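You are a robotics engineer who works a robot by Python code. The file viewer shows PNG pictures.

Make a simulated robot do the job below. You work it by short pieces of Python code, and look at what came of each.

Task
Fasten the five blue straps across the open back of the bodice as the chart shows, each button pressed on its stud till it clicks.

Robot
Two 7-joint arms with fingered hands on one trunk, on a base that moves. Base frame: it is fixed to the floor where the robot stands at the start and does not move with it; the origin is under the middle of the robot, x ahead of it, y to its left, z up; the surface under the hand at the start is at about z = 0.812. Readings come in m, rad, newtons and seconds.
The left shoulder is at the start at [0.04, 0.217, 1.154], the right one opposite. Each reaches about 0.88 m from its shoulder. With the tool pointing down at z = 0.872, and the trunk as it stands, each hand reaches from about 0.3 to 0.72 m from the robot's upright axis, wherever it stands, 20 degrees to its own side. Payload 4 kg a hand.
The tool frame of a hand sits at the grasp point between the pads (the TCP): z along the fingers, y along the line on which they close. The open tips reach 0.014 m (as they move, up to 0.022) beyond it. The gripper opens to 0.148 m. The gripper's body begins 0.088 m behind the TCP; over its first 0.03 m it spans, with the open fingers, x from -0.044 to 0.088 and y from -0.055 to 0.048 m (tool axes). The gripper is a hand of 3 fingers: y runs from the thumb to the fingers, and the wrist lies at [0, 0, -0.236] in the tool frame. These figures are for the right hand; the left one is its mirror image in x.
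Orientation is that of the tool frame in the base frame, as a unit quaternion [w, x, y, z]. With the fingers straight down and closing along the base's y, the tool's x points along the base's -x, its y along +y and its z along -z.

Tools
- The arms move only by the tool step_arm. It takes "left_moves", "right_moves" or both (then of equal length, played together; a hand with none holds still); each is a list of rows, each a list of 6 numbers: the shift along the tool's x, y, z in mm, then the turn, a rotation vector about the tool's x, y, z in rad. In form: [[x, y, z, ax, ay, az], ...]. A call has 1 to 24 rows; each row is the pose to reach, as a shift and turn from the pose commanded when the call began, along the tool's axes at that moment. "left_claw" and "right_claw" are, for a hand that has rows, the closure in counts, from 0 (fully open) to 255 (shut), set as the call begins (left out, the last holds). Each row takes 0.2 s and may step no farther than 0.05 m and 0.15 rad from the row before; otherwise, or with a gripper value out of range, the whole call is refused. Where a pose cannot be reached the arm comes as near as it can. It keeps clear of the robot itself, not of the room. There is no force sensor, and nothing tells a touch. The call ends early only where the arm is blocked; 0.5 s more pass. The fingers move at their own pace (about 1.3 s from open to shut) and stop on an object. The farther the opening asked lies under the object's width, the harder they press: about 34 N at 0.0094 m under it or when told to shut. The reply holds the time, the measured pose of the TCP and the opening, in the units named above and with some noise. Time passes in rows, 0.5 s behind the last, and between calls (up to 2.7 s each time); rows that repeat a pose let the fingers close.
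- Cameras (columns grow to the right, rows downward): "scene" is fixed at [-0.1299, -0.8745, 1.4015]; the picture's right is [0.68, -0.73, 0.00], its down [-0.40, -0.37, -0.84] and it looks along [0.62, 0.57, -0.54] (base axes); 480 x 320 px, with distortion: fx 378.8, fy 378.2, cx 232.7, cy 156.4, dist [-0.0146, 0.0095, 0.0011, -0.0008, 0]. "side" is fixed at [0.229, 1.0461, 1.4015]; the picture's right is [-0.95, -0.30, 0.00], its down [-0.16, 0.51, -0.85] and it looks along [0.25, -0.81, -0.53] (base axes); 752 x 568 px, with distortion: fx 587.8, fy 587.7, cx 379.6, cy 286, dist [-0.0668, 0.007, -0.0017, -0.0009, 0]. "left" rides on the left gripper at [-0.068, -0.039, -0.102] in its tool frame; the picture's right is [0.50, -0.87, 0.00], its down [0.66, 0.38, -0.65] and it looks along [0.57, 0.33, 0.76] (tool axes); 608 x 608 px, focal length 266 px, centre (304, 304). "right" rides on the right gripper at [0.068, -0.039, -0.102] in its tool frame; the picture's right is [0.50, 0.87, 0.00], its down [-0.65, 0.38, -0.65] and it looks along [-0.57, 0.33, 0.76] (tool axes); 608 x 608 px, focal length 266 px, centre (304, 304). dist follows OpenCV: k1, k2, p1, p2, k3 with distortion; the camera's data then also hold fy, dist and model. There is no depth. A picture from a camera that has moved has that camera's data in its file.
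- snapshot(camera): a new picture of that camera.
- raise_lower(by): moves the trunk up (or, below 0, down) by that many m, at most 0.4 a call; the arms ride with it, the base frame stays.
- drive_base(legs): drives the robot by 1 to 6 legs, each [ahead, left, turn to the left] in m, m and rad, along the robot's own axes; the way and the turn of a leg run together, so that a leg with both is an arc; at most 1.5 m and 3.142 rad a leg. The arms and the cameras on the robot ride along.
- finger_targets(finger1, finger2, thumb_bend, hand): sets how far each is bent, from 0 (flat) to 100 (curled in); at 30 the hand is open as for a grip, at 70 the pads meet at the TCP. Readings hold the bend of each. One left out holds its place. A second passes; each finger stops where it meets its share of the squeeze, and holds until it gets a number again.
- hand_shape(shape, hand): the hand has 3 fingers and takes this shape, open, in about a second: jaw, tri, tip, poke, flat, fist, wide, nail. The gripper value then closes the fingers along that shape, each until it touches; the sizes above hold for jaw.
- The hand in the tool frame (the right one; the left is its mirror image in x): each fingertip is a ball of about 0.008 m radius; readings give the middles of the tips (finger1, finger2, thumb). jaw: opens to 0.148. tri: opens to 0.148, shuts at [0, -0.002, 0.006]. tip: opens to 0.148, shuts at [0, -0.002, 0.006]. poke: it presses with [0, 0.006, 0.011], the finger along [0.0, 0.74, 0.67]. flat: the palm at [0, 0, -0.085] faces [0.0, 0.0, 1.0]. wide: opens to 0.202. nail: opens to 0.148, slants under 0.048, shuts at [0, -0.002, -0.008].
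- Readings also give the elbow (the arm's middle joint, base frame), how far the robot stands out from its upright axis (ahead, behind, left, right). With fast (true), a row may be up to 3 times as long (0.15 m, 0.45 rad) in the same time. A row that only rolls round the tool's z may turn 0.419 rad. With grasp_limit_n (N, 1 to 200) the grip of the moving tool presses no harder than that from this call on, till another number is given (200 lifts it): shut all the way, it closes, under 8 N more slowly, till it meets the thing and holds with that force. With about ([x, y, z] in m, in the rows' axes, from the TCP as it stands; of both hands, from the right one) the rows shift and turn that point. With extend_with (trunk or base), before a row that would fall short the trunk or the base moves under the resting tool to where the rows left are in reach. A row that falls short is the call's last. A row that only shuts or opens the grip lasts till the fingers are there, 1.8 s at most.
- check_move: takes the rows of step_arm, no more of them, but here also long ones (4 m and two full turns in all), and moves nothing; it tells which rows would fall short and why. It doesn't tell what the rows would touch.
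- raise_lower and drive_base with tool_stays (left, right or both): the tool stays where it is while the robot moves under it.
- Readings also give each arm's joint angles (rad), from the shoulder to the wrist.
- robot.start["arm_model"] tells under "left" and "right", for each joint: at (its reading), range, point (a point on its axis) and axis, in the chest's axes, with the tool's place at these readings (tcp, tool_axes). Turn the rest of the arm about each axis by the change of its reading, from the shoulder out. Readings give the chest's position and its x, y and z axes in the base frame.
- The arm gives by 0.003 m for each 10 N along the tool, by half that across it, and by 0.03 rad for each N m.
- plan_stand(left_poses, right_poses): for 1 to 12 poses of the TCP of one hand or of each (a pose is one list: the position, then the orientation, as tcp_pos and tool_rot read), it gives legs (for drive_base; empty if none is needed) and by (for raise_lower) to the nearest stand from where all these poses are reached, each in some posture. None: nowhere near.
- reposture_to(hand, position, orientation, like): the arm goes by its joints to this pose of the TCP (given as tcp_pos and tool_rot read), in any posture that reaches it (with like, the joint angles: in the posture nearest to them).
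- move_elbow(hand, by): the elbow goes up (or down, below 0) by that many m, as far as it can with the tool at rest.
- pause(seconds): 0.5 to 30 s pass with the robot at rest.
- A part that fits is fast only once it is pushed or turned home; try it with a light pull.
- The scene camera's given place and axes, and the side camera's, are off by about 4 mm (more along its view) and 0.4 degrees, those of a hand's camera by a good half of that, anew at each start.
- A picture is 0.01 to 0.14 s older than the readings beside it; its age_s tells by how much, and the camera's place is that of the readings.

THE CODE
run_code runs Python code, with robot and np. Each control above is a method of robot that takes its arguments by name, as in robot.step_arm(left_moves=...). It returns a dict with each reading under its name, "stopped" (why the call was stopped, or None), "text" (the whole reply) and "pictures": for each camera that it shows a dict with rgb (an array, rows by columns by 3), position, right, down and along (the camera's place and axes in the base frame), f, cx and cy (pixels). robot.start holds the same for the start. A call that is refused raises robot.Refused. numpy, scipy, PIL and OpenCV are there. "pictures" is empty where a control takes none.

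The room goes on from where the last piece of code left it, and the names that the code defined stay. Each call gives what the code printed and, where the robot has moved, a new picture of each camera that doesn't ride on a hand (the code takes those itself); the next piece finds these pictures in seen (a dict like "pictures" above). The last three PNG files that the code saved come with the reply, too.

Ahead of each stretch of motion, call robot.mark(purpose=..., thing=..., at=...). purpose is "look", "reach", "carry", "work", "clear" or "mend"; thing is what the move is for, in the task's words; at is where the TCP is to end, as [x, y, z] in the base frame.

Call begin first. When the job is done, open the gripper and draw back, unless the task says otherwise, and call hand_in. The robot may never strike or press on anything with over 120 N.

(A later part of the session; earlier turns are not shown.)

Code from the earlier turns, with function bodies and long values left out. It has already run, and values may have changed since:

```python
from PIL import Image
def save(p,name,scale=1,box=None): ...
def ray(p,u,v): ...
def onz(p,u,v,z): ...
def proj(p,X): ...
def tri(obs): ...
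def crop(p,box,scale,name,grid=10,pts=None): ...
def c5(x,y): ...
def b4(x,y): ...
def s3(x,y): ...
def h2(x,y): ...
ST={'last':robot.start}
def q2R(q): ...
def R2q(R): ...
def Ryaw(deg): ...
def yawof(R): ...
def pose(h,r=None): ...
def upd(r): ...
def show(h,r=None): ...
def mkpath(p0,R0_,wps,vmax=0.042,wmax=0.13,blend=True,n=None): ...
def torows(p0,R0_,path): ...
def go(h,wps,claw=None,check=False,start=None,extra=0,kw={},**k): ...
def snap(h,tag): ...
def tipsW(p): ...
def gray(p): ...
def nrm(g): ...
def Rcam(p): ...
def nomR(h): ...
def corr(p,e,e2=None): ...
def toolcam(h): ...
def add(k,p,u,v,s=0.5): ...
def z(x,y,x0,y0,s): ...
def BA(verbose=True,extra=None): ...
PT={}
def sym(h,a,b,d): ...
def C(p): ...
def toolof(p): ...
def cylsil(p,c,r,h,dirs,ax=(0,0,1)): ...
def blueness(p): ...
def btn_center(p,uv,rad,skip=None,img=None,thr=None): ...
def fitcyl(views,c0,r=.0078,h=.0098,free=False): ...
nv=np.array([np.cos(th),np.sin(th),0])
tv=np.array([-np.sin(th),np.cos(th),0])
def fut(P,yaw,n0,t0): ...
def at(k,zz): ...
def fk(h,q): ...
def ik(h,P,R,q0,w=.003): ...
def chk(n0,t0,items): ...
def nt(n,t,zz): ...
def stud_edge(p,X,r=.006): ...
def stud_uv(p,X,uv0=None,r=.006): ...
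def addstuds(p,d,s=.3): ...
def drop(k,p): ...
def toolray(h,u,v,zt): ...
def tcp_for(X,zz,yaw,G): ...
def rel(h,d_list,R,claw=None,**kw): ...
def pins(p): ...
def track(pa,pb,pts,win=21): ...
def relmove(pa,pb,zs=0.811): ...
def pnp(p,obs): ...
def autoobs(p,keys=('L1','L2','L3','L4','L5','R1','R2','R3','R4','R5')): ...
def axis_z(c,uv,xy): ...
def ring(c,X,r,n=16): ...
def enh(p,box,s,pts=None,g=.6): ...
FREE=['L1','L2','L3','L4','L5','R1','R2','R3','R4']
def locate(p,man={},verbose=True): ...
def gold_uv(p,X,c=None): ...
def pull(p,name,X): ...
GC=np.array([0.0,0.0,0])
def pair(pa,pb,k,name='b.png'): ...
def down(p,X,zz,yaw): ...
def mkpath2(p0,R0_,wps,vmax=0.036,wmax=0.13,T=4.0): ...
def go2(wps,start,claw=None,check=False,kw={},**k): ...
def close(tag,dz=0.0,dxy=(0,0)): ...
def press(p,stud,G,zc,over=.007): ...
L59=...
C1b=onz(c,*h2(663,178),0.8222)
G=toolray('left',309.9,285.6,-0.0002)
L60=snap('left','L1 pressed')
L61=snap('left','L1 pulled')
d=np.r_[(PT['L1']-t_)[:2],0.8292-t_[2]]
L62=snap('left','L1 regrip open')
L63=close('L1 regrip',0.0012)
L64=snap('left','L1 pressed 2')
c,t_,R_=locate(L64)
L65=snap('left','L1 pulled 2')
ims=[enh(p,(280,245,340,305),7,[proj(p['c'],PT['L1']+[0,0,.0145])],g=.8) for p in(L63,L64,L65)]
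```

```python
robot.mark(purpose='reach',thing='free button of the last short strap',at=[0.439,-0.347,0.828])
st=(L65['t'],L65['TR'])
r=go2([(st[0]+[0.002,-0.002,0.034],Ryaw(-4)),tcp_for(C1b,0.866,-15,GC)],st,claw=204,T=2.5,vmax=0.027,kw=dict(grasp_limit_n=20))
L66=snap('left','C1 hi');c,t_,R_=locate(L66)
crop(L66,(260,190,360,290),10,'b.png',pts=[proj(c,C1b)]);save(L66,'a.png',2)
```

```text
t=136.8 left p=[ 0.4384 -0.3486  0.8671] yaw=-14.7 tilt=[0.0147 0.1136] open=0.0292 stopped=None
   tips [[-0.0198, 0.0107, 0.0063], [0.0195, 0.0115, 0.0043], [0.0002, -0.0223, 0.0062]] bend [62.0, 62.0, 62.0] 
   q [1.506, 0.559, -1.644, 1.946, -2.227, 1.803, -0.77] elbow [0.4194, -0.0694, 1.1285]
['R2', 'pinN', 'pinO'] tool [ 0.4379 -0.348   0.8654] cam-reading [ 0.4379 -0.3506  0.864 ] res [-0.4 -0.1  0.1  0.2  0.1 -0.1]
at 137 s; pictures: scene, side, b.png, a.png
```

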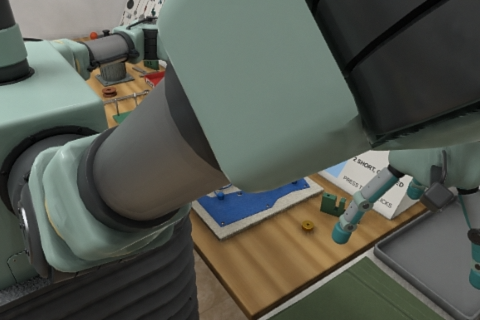

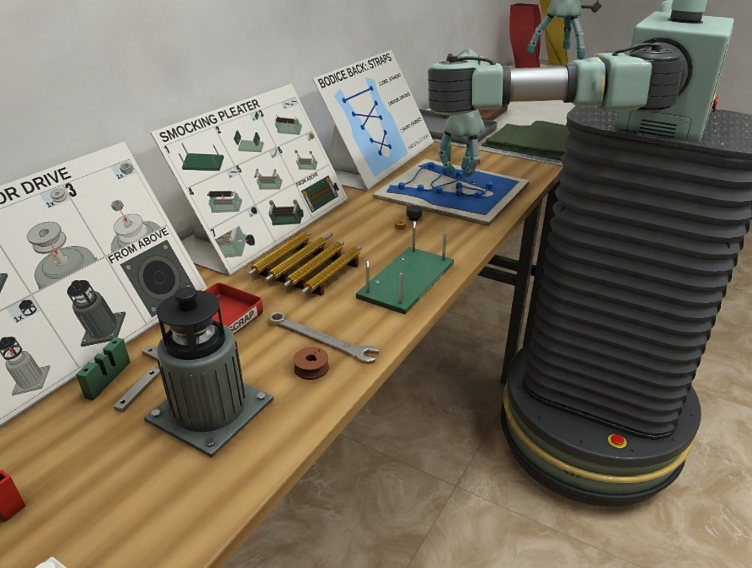

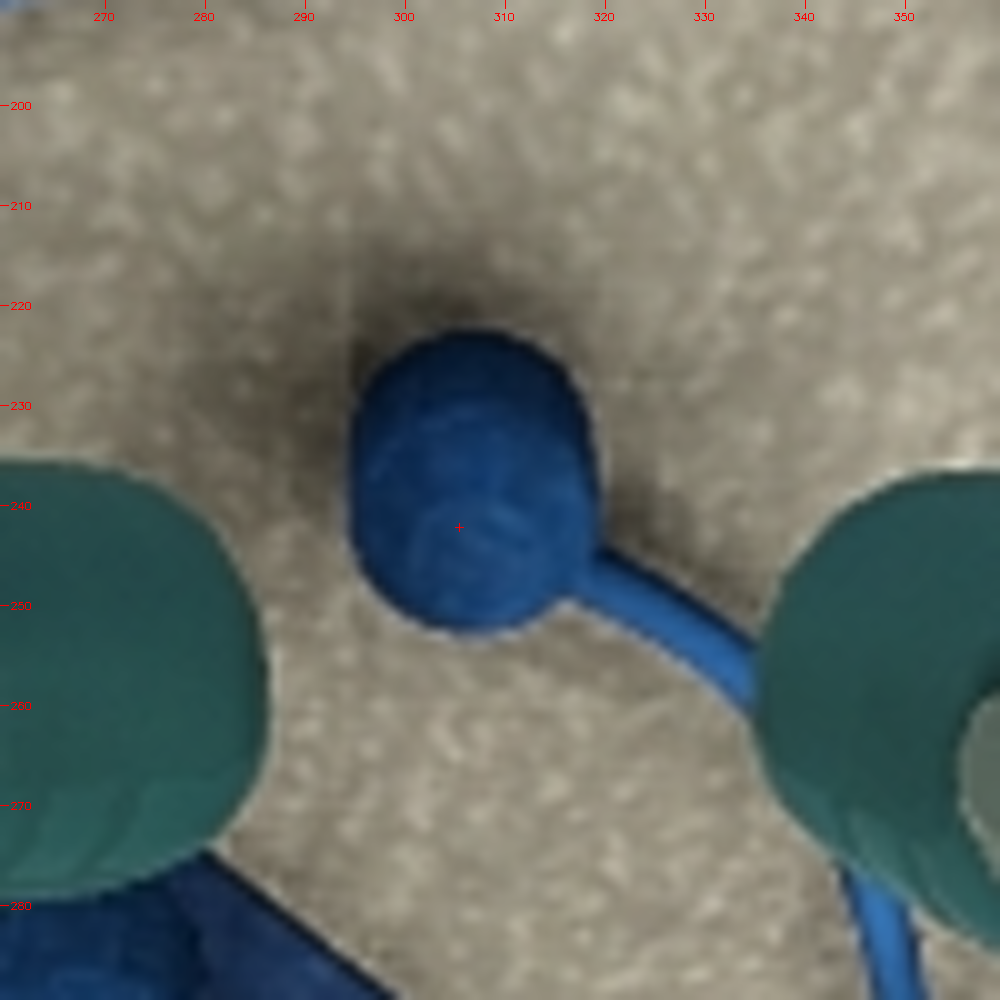

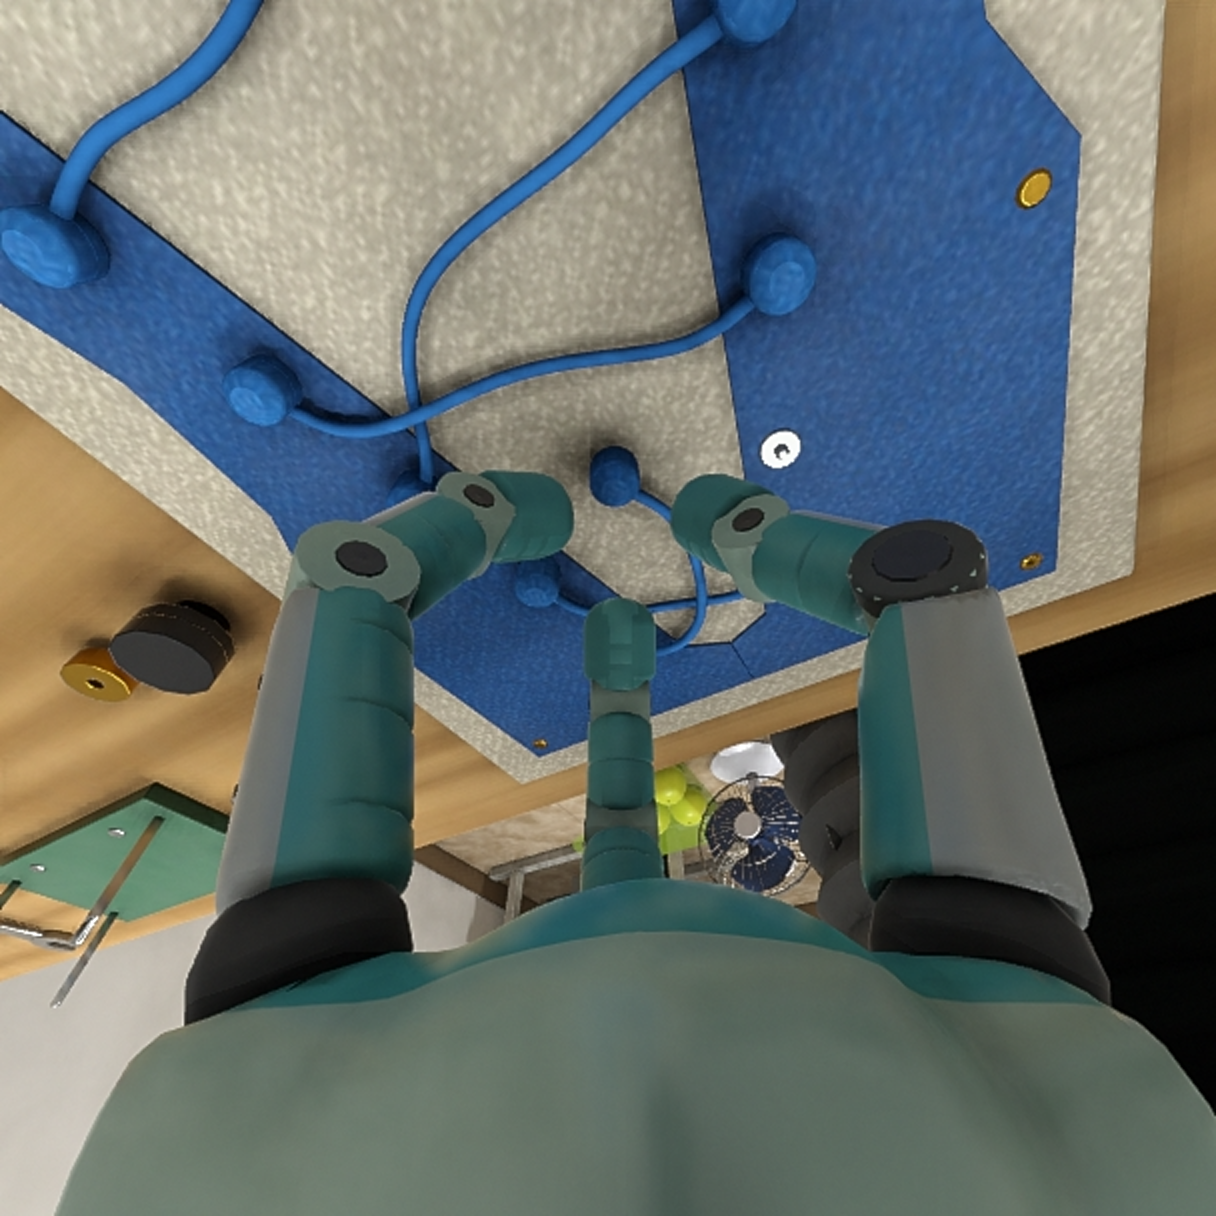

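```python
X=onz(c,306.8,241.1,0.8222);print(X)
down(L66,X,0.8272,-16)
L67=snap('left','C1 low');c,t_,R_=locate(L67);off=R_.inv().apply(X-t_);print('offset',off)
crop(L67,(260,230,360,330),10,'c.png',pts=[proj(c,X)])
if np.linalg.norm(off[:2])<.003 and .003<off[2]<.0068:
    L68=close('C1 grip',0.0)
    if ST['last']['left_opening']>0.005:
        robot.mark(purpose='carry',thing='free button of the last short strap',at=[0.4083,-0.3892,0.829])
        r=go2([(t_+[0,0,0.024],R_),tcp_for(PT['R2'],0.851,-26,np.array([.0005,.001,0]))],(t_,R_),T=2.5,vmax=0.022)
        L69=snap('left','R2 hover');c,t_,R_=locate(L69)
        crop(L69,(260,210,360,310),10,'b.png',pts=ring(c,PT['R2'],.0064));save(L69,'a.png',2)
```

```text
[ 0.4393 -0.3479  0.8222]
t=138.3 left p=[ 0.4409 -0.347   0.8286] yaw=-16.2 tilt=[-0.0811  0.2431] open=0.0292 stopped=None
   tips [[-0.0198, 0.0107, 0.0063], [0.0195, 0.0115, 0.0043], [0.0002, -0.0223, 0.0062]] bend [62.0, 62.0, 62.0] 
   q [1.442, 0.55, -1.679, 1.908, -2.271, 1.738, -0.785] elbow [0.4191, -0.0723, 1.1056]
['pin', 'pinN', 'pinO'] tool [ 0.4407 -0.3475  0.8276] cam-reading [ 0.4409 -0.3487  0.8294] res [-0.3 -0.1 -0.   0.1  0.2 -0.1]
offset [ 0.0012 -0.0009  0.0054]
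t=139.9 left p=[ 0.4406 -0.3468  0.8284] yaw=-16.2 tilt=[-0.0811  0.2431] open=0.0104 stopped=None
   tips [[-0.0115, 0.0065, 0.0053], [0.0113, 0.007, 0.0055], [0.0001, -0.0105, 0.0054]] bend [68.0, 67.0, 68.0] 
   q [1.44, 0.55, -1.679, 1.909, -2.271, 1.738, -0.784] elbow [0.4191, -0.0723, 1.1056]
[ 0.4405 -0.3486  0.8293]
t=141.7 left p=[ 0.4082 -0.3893  0.8512] yaw=-26.0 tilt=[-0.1375 -0.0859] open=0.0104 stopped=None
   tips [[-0.0115, 0.0065, 0.0053], [0.0113, 0.007, 0.0055], [0.0001, -0.0105, 0.0054]] bend [68.0, 67.0, 68.0] 
   q [1.491, 0.44, -1.677, 1.957, -2.239, 1.766, -0.817] elbow [0.4257, -0.111, 1.1205]
['R2', 'pin', 'pinM', 'pinN', 'pinO'] tool [ 0.4078 -0.3901  0.8508] cam-reading [ 0.4074 -0.3911  0.8506] res [-0.4 -0.  -0.1 -0.  -0.1 -0.1  0.1  0.3  0.6 -0.3]
at 142 s; pictures: scene, side, c.png, b.png, a.png
```

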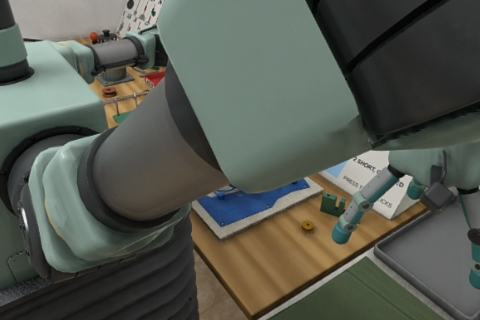

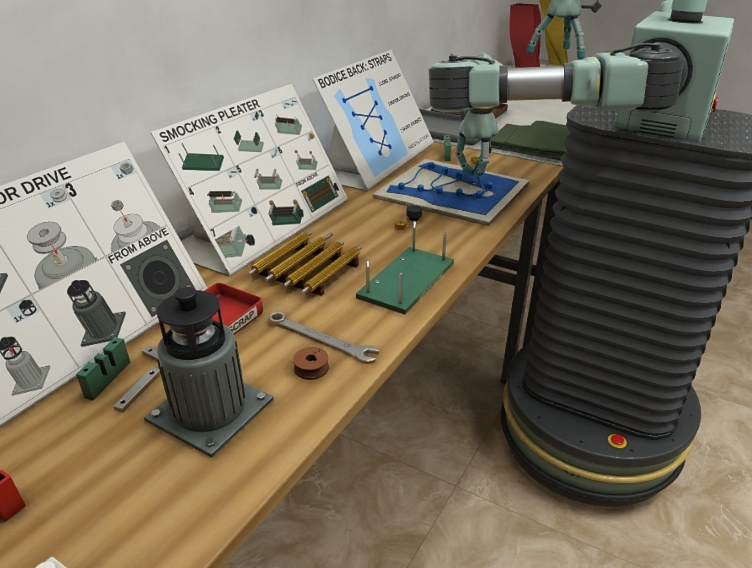

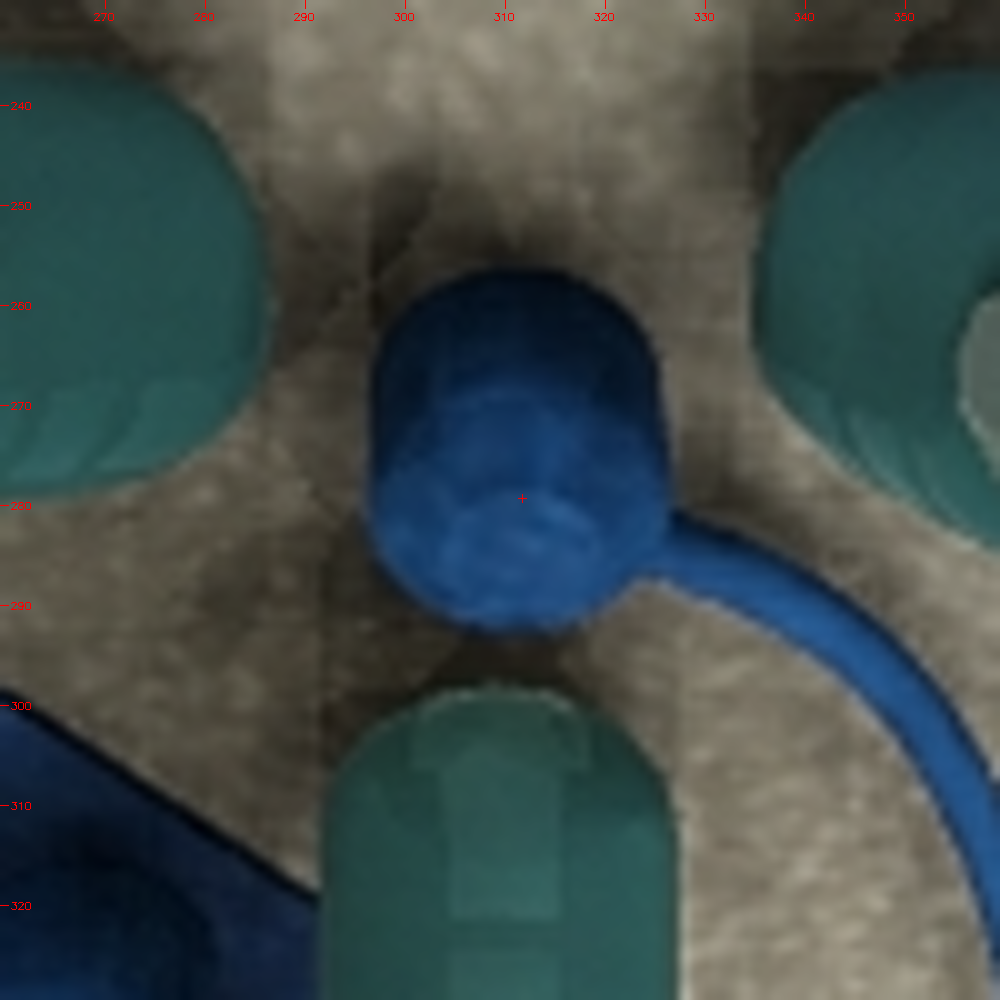

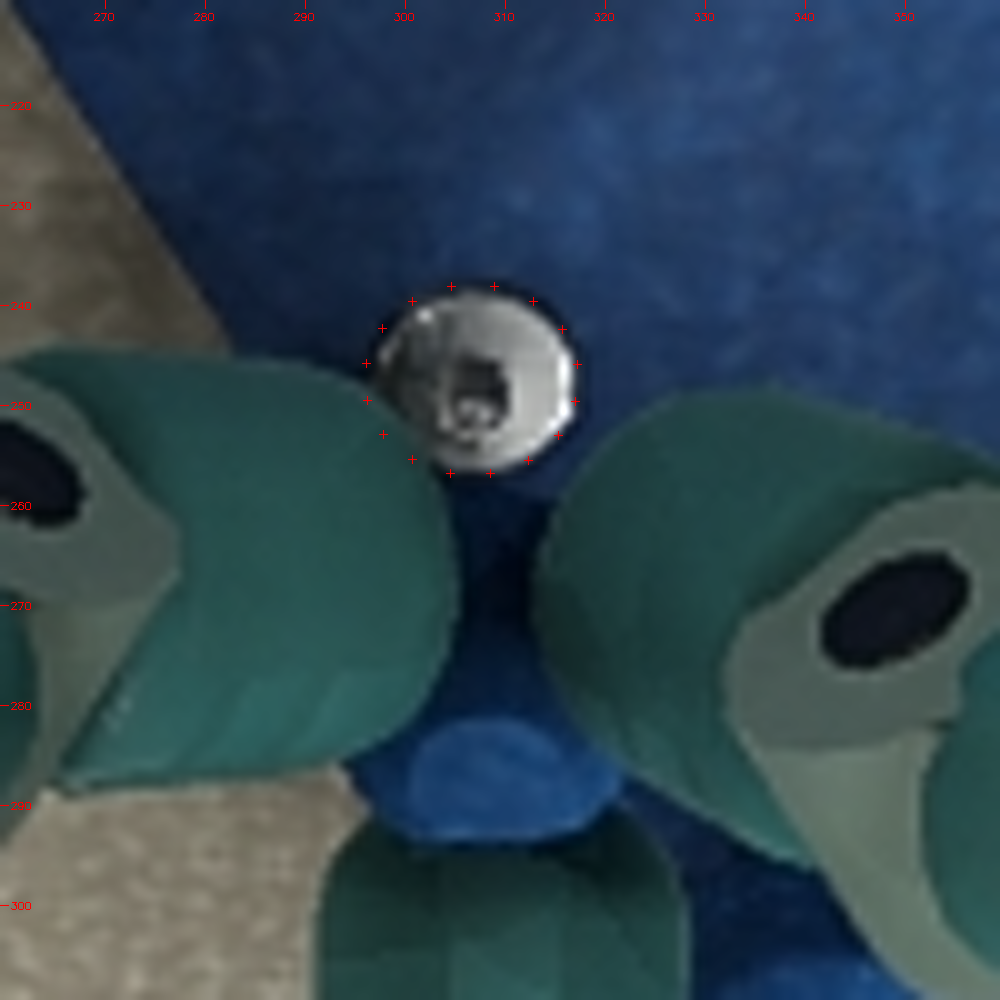

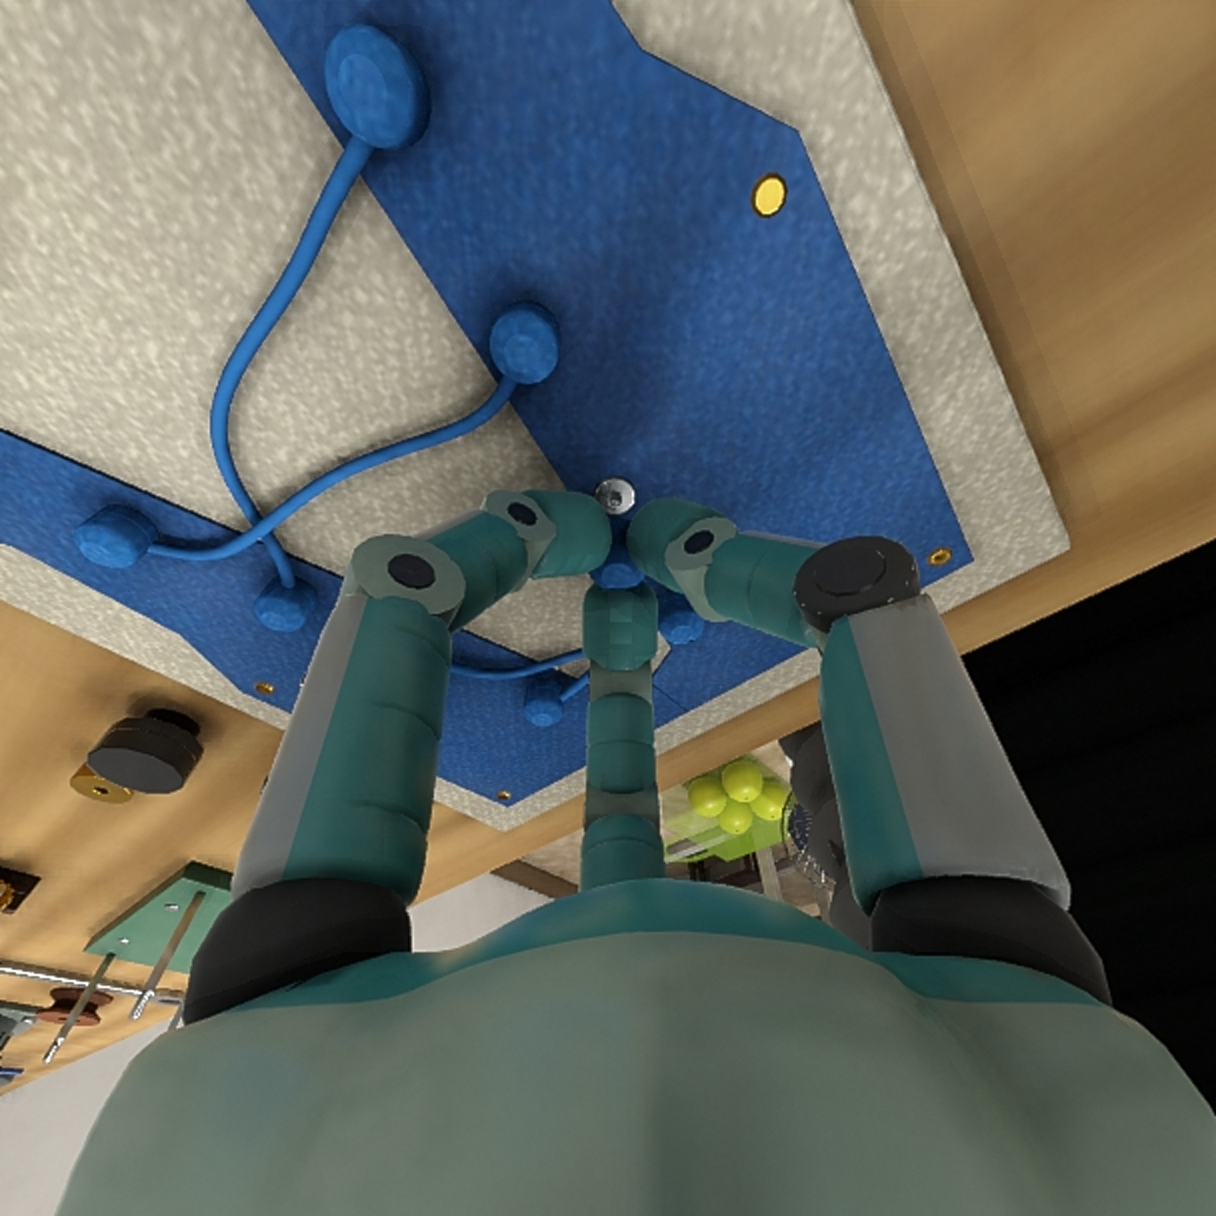

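```python
G=toolray('left',308.3,287.3,0.0008)
print(G, PT['R2'], L69['t'])
robot.mark(purpose='work',thing='button of the last short strap onto the second right stud',at=[0.408,-0.390,0.829])
press(L69,'R2',G,0.8293)
L70=snap('left','R2 pressed');FREE.remove('R2')
try:
    c,t_,R_=locate(L70)
    print(c,t_)
except Exception as e:
    print('locate',e)
save(L70,'a.png',1.5)
```

```text
[0.0017 0.0015 0.0008] [ 0.4082 -0.3891  0.8131] [ 0.4078 -0.3901  0.8508]
correction [ 1.0289 -0.6895  0.    ] drop 0.021460221429700166
t=143.6 left p=[ 0.41   -0.3922  0.8294] yaw=-25.8 tilt=[ 0.0861 -0.1372] open=0.0114 stopped=None
   tips [[-0.0115, 0.0065, 0.0053], [0.0127, 0.0068, 0.0043], [0.0003, -0.0093, 0.0056]] bend [68.0, 68.0, 68.0] 
   q [1.45, 0.431, -1.7, 1.929, -2.272, 1.731, -0.81] elbow [0.4237, -0.1127, 1.1074]
['pin', 'pinM', 'pinN', 'pinO'] tool [ 0.4093 -0.3918  0.8283] cam-reading [ 0.41  -0.393  0.829] res [-0.1  0.  -0.  -0.1 -0.1  0.1  0.2 -0.1]
{'position': array([ 0.4552, -0.4551,  0.9335]), 'right': array([-0.8264, -0.5631, -0.0022]), 'down': array([-0.4276,  0.625 ,  0.6531]), 'along': array([-0.3664,  0.5406, -0.7573]), 'f': 266.0, 'cx': 304.0, 'cy': 304.0, 'age_s': 0.029, 'rgb': array([[[203, 197, 177],
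        [199, 193, 174],
        [196, 189, 170],
        ...,
        [164, 129,  81],
        [164, 130,  83],
        [161, 128,  82]],

       [[201, 195, 175],
        [200, 194, 175],
        [196, 190, 171],
        ...,
        [164, 130,  83],
        [164, 130,  84],
        [163, 130,  83]],

       [[198, 192, 173],
        [200, 194, 175],
        [198, 191, 172],
        ...,
        [163, 129,  83],
        [164, 130,  84],
        [164, 130,  84]],

       ...,

       [[203, 198, 186],
        [204, 200, 189],
        [204, 199, 188],
        ...,
        [ 97, 112,  99],
        [ 98, 113, 100],
        [ 99, 114, 101]],

       [[204, 200, 189],
        [204, 200, 189],
        [204, 199, 188],
        ...,
        [ 99, 113, 100],
        [100, 114, 101],
        [100, 114, 102]],

       [[203, 199, 188],
        [203, 198, 188],
        [204, 198, 188],
        ...,
        [ 99, 113,  99],
        [100, 115, 101],
        [100, 114, 102]]], shape=(608, 608, 3), dtype=uint8), 'tag': 'R2 pressed', 'hand': 'left', 'tcp': array([ 0.41  , -0.3922,  0.8294]), 'R': Rotation.from_matrix(array([[-0.9006,  0.4347,  0.0015],
                            [ 0.4347,  0.9006, -0.0024],
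                            [-0.0024, -0.0015, -1.    ]])), 'tips': array([[-0.0115,  0.0065,  0.0053],
       [ 0.0127,  0.0068,  0.0043],
       [ 0.0003, -0.0093,  0.0056]])} [ 0.4093 -0.3918  0.8283]
at 144 s; pictures: scene, side, a.png
```

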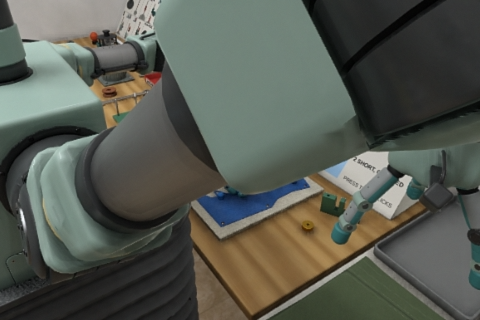

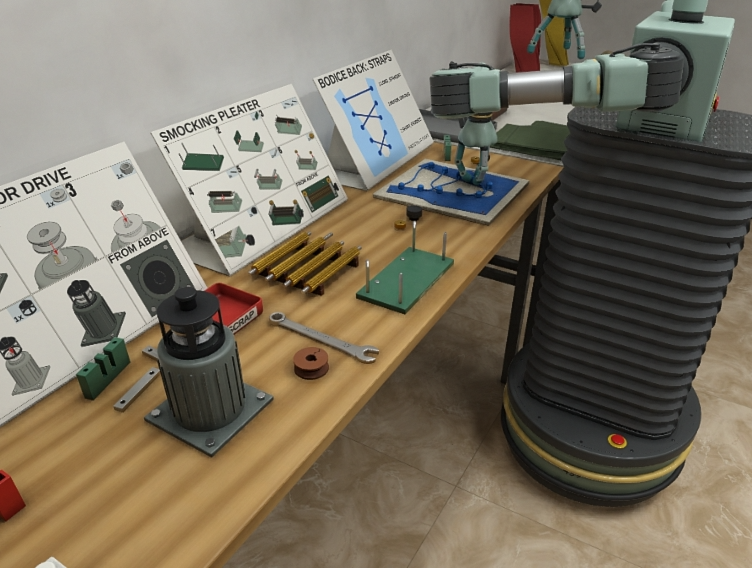

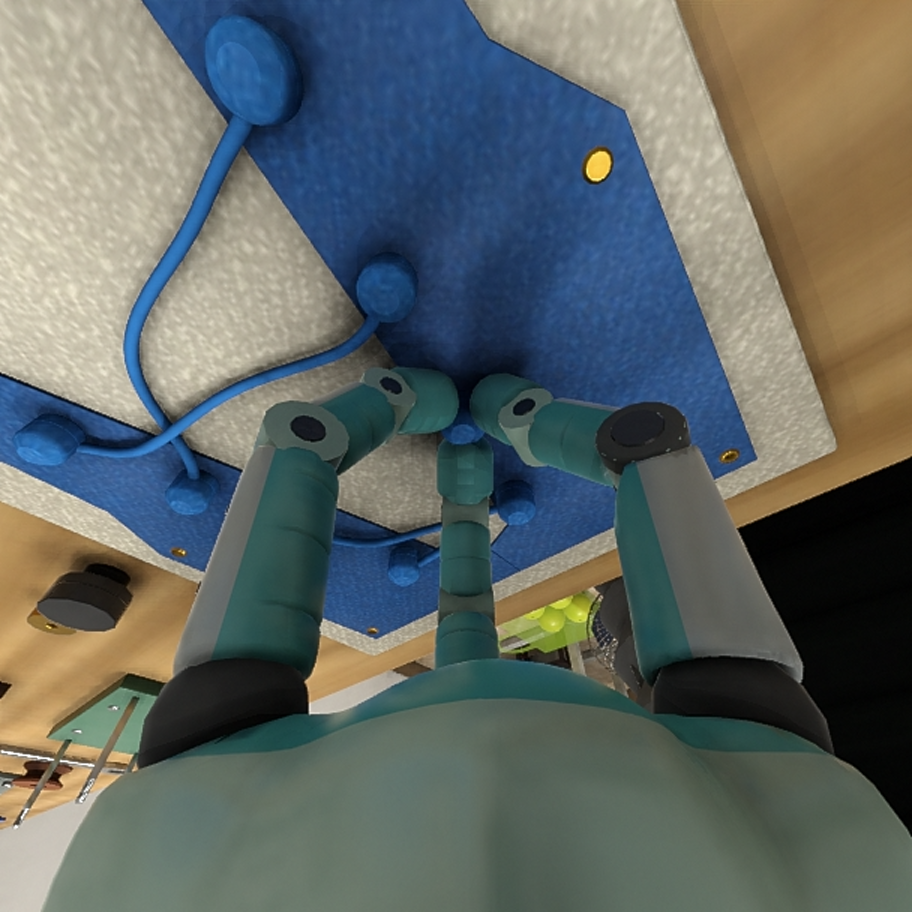

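```python
pair(L69,L70,'R2')
print(proj(L70['c'],PT['R2']+[0,0,.0143]), L70['t']+L70['TR'].apply(G), PT['R2'])
```

```text
[307.8635 288.0911] [ 0.4084 -0.3898  0.8275] [ 0.4082 -0.3891  0.8131]
at 144 s; pictures: b.png
```

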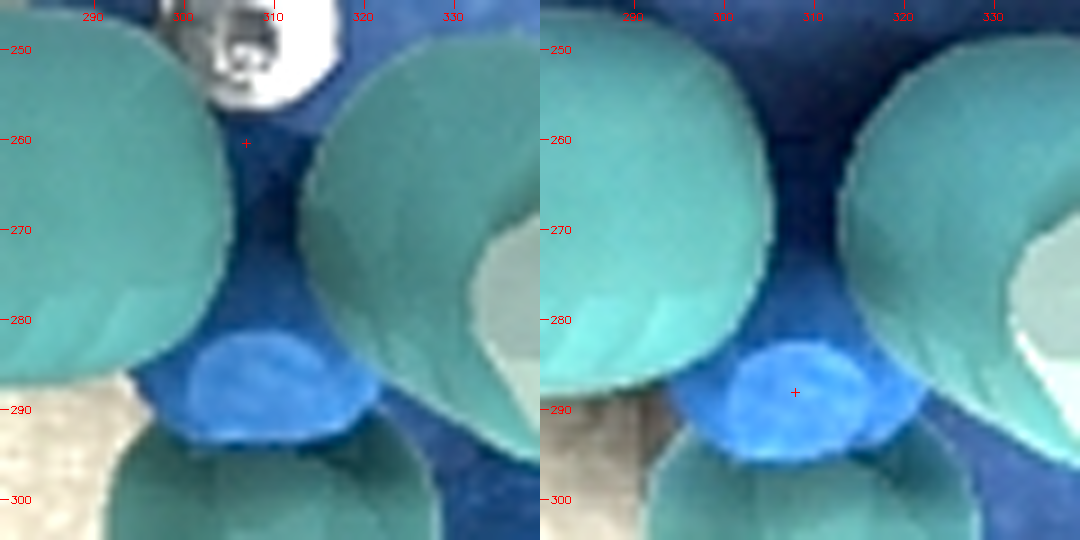

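```python
pull(L70,'second right stud',PT['R2'])
L71=snap('left','R2 pulled');_=locate(L71);pair(L70,L71,'R2')
save(L71,'a.png',1.5)
```

```text
t=145.1 left p=[ 0.4098 -0.3912  0.8376] yaw=-25.8 tilt=[0. 0.] open=0.0094 stopped=None
   tips [[-0.0102, 0.0052, 0.0054], [0.0094, 0.0059, 0.0048], [0.0003, -0.0093, 0.0056]] bend [69.0, 69.0, 68.0] 
   q [1.47, 0.435, -1.693, 1.943, -2.258, 1.744, -0.806] elbow [0.4261, -0.112, 1.1155]
['pinM', 'pinN', 'pinO'] tool [ 0.4086 -0.3908  0.837 ] cam-reading [ 0.4087 -0.3921  0.8369] res [-0.1 -0.2 -0.   0.1  0.1  0. ]
at 145 s; pictures: scene, side, b.png, a.png
```

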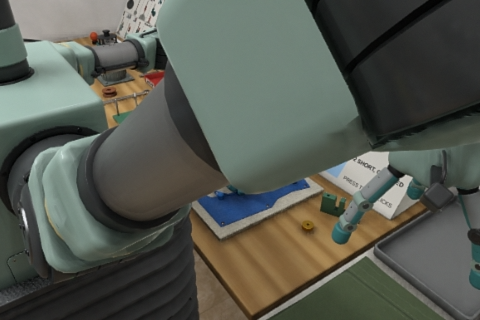

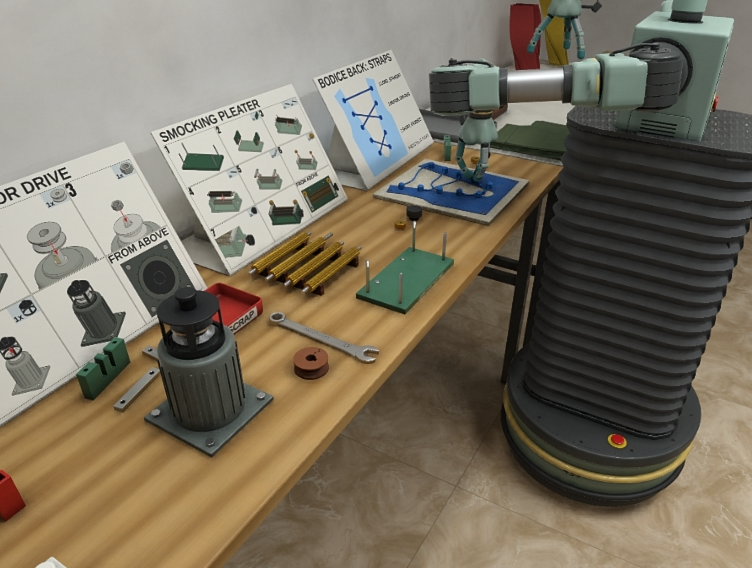

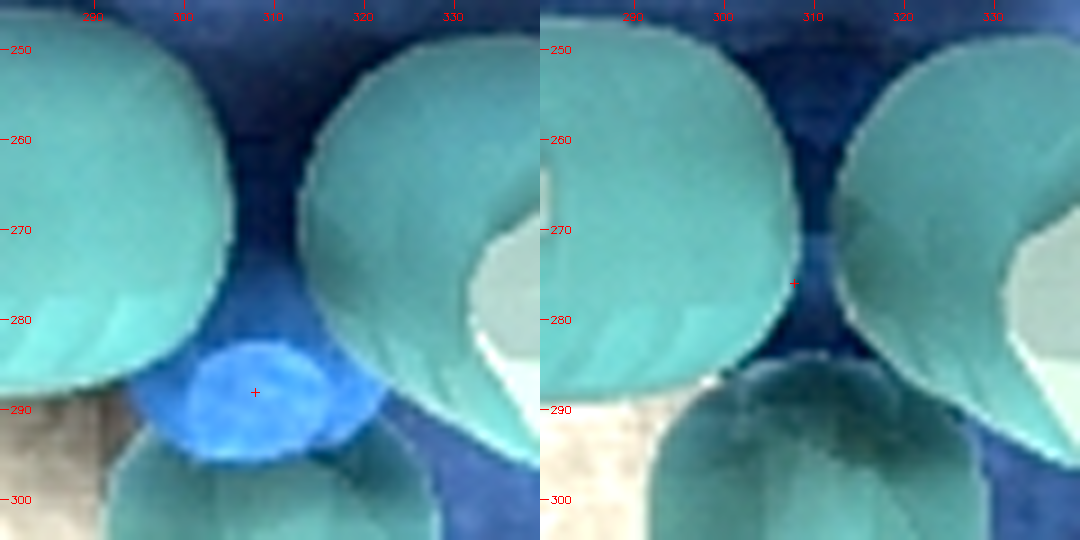

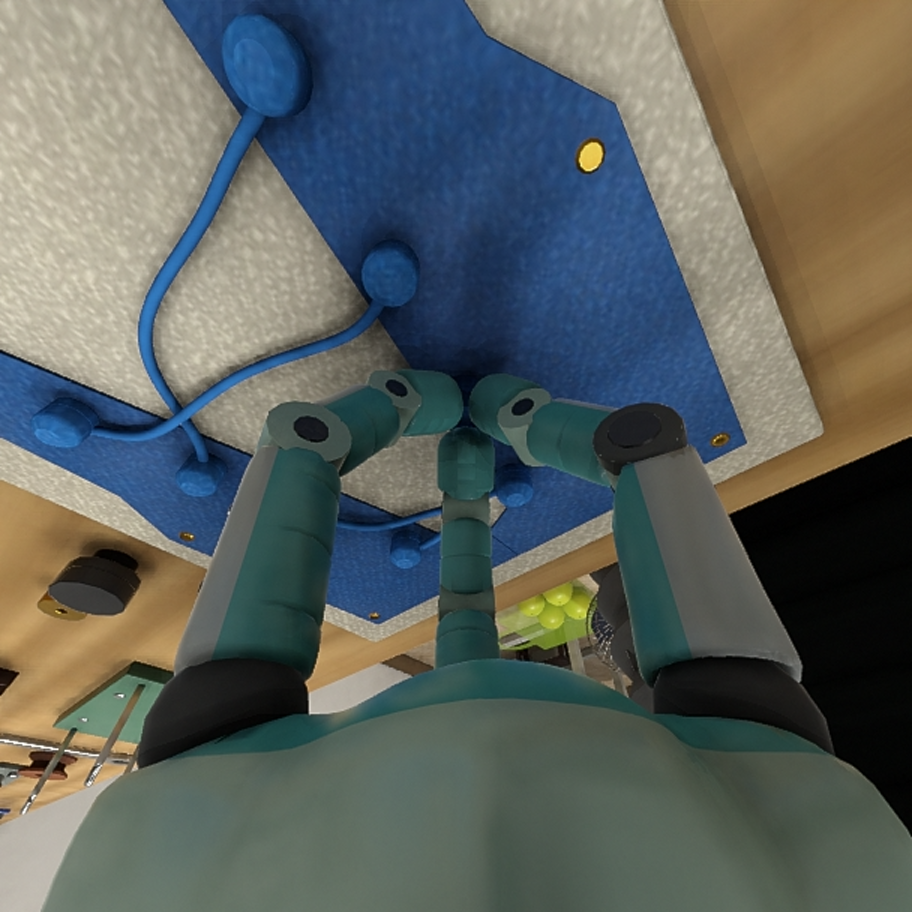

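```python
robot.mark(purpose='clear',thing='last short strap',at=[0.408,-0.391,0.91])
R_=L71['TR']
rel('left',[[0,0,.010],[0,0,.030],[0,0,.055],[0,0,.073]],R_,claw=200,grasp_limit_n=20)
L72=snap('left','lifted');
try:_=locate(L72)
except Exception as e:print(e)
save(L72,'a.png',2)
```

```text
t=146.5 left p=[ 0.4126 -0.3922  0.9113] yaw=-25.8 tilt=[0. 0.] open=0.032 stopped=None
   tips [[-0.021, 0.0121, 0.0052], [0.0196, 0.0122, 0.0063], [-0.0003, -0.0231, 0.0067]] bend [62.0, 62.0, 61.0] 
   q [1.609, 0.44, -1.632, 1.965, -2.138, 1.833, -0.848] elbow [0.4285, -0.1127, 1.1649]
['pin', 'pinN', 'pinO'] tool [ 0.4103 -0.392   0.9094] cam-reading [ 0.4102 -0.3927  0.9107] res [-0.   0.1  0.1  0.  -0.1 -0.2]
at 146 s; pictures: scene, side, a.png
```

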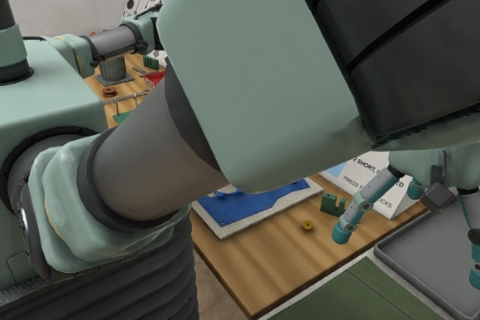

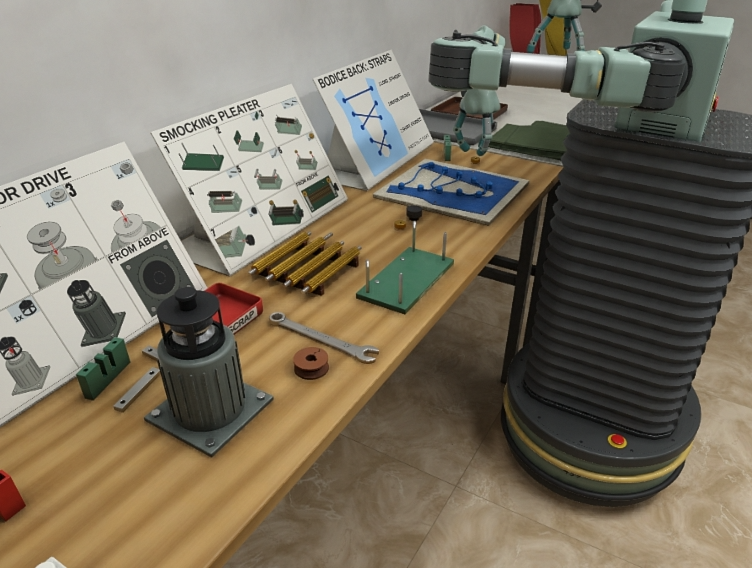

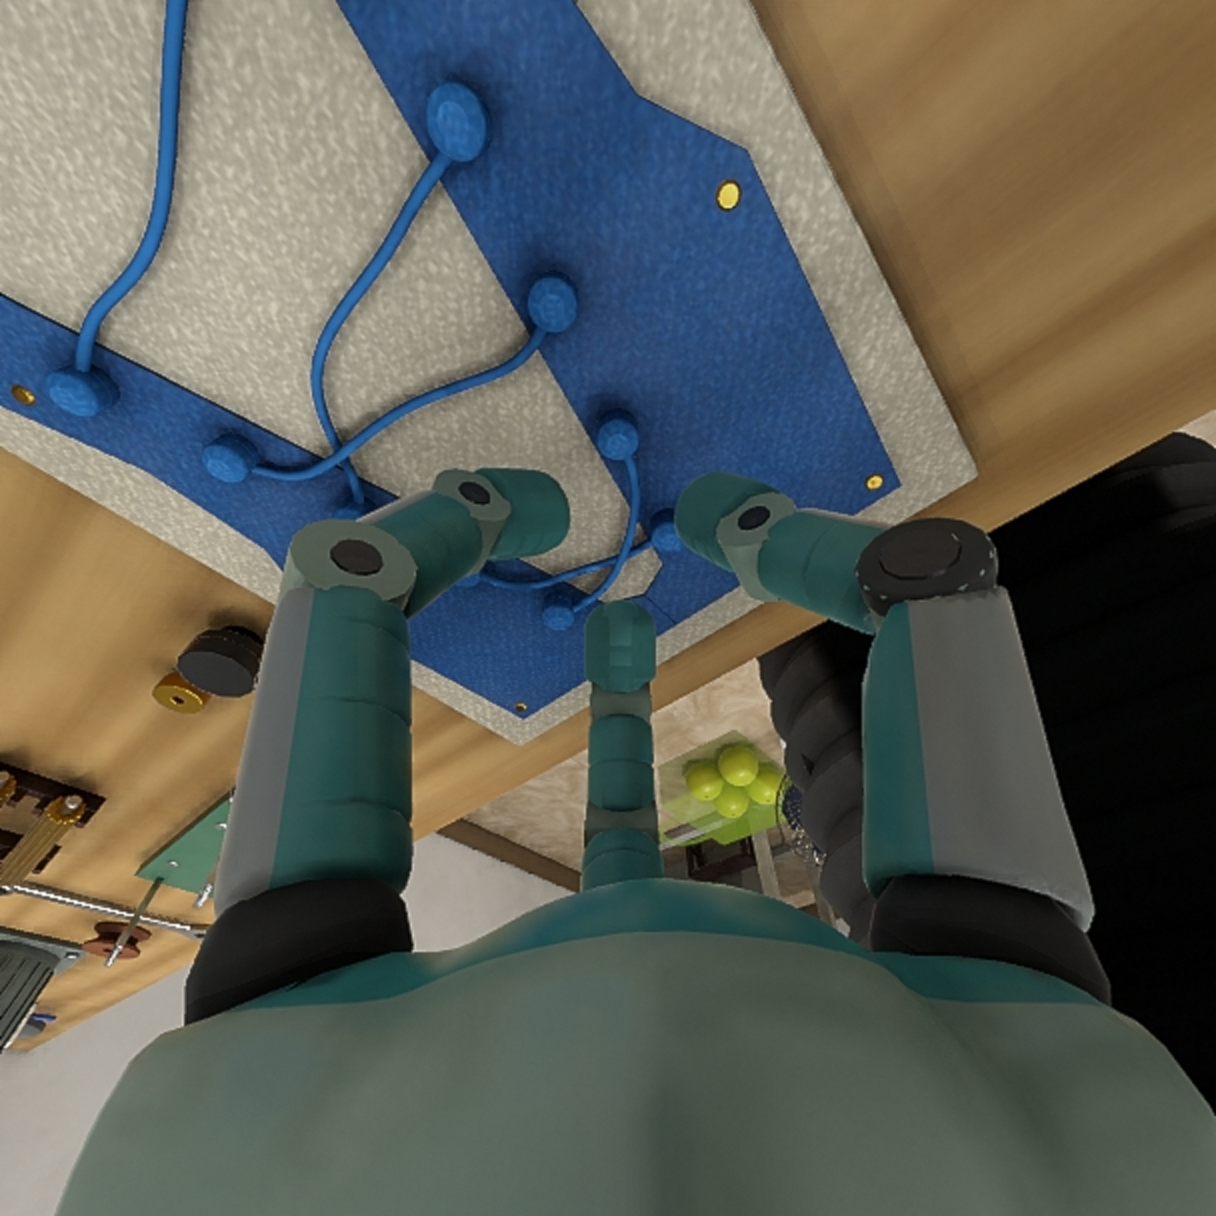

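```python
P=np.array([0.415,-0.412,1.04])
t0,R0=pose('left')
d=P-t0
fs=[.1,.3,.55,.78,.94,1]
rows=[[float(x) for x in np.r_[R0.inv().apply(d*f)*1000,0,0,0]] for f in fs]
txt=robot.check_move(left_moves=rows)['text'].split('\nleft fingertips')[0];print(txt)
```

```text
every row is in reach
at 146 s; pictures: scene, side
```

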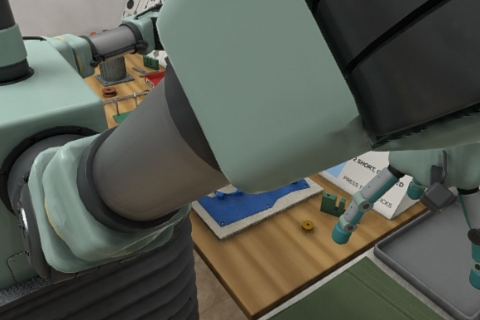

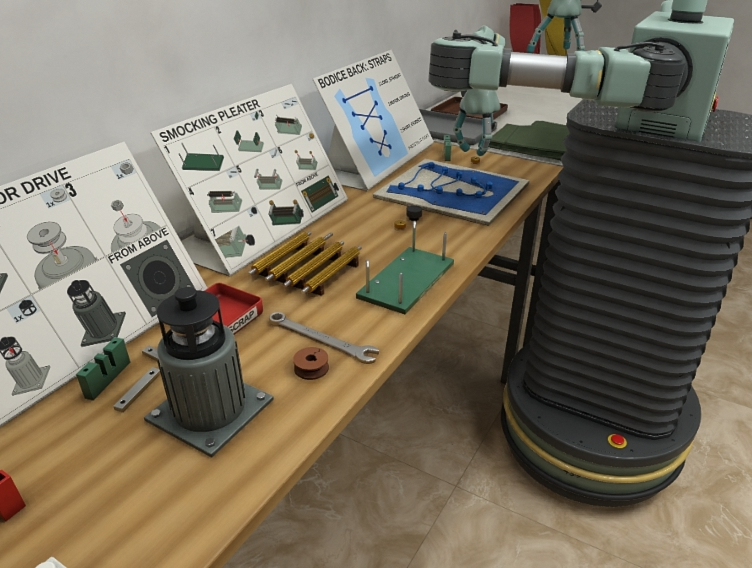

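```python
robot.mark(purpose='clear',thing='bodice',at=[float(x) for x in P])
rel('left',[d*f for f in fs],R0,claw=0)
L73=snap('left','final')
try:_=locate(L73)
except Exception as e:print(e)
save(L73,'a.png',2)
S9=snap('side','final')
crop(S9,(300,40,540,240),5,'b.png')
```

```text
t=148.1 left p=[ 0.4125 -0.4119  1.0388] yaw=-25.8 tilt=[0. 0.] open=0.1465 stopped=None
   tips [[-0.071, 0.0408, 0.006], [0.0707, 0.0409, 0.0055], [0.0, -0.082, 0.0059]] bend [30.0, 30.0, 31.0] 
   q [1.861, 0.377, -1.529, 1.831, -1.943, 2.014, -0.991] elbow [0.4136, -0.1317, 1.2535]
['pin', 'pinM', 'pinN', 'pinO'] tool [ 0.4116 -0.4128  1.0381] cam-reading [ 0.4112 -0.4124  1.0393] res [-0.   0.2  0.1 -0.2  0.   0.  -0.1 -0. ]
at 148 s; pictures: scene, side, a.png, b.png
```

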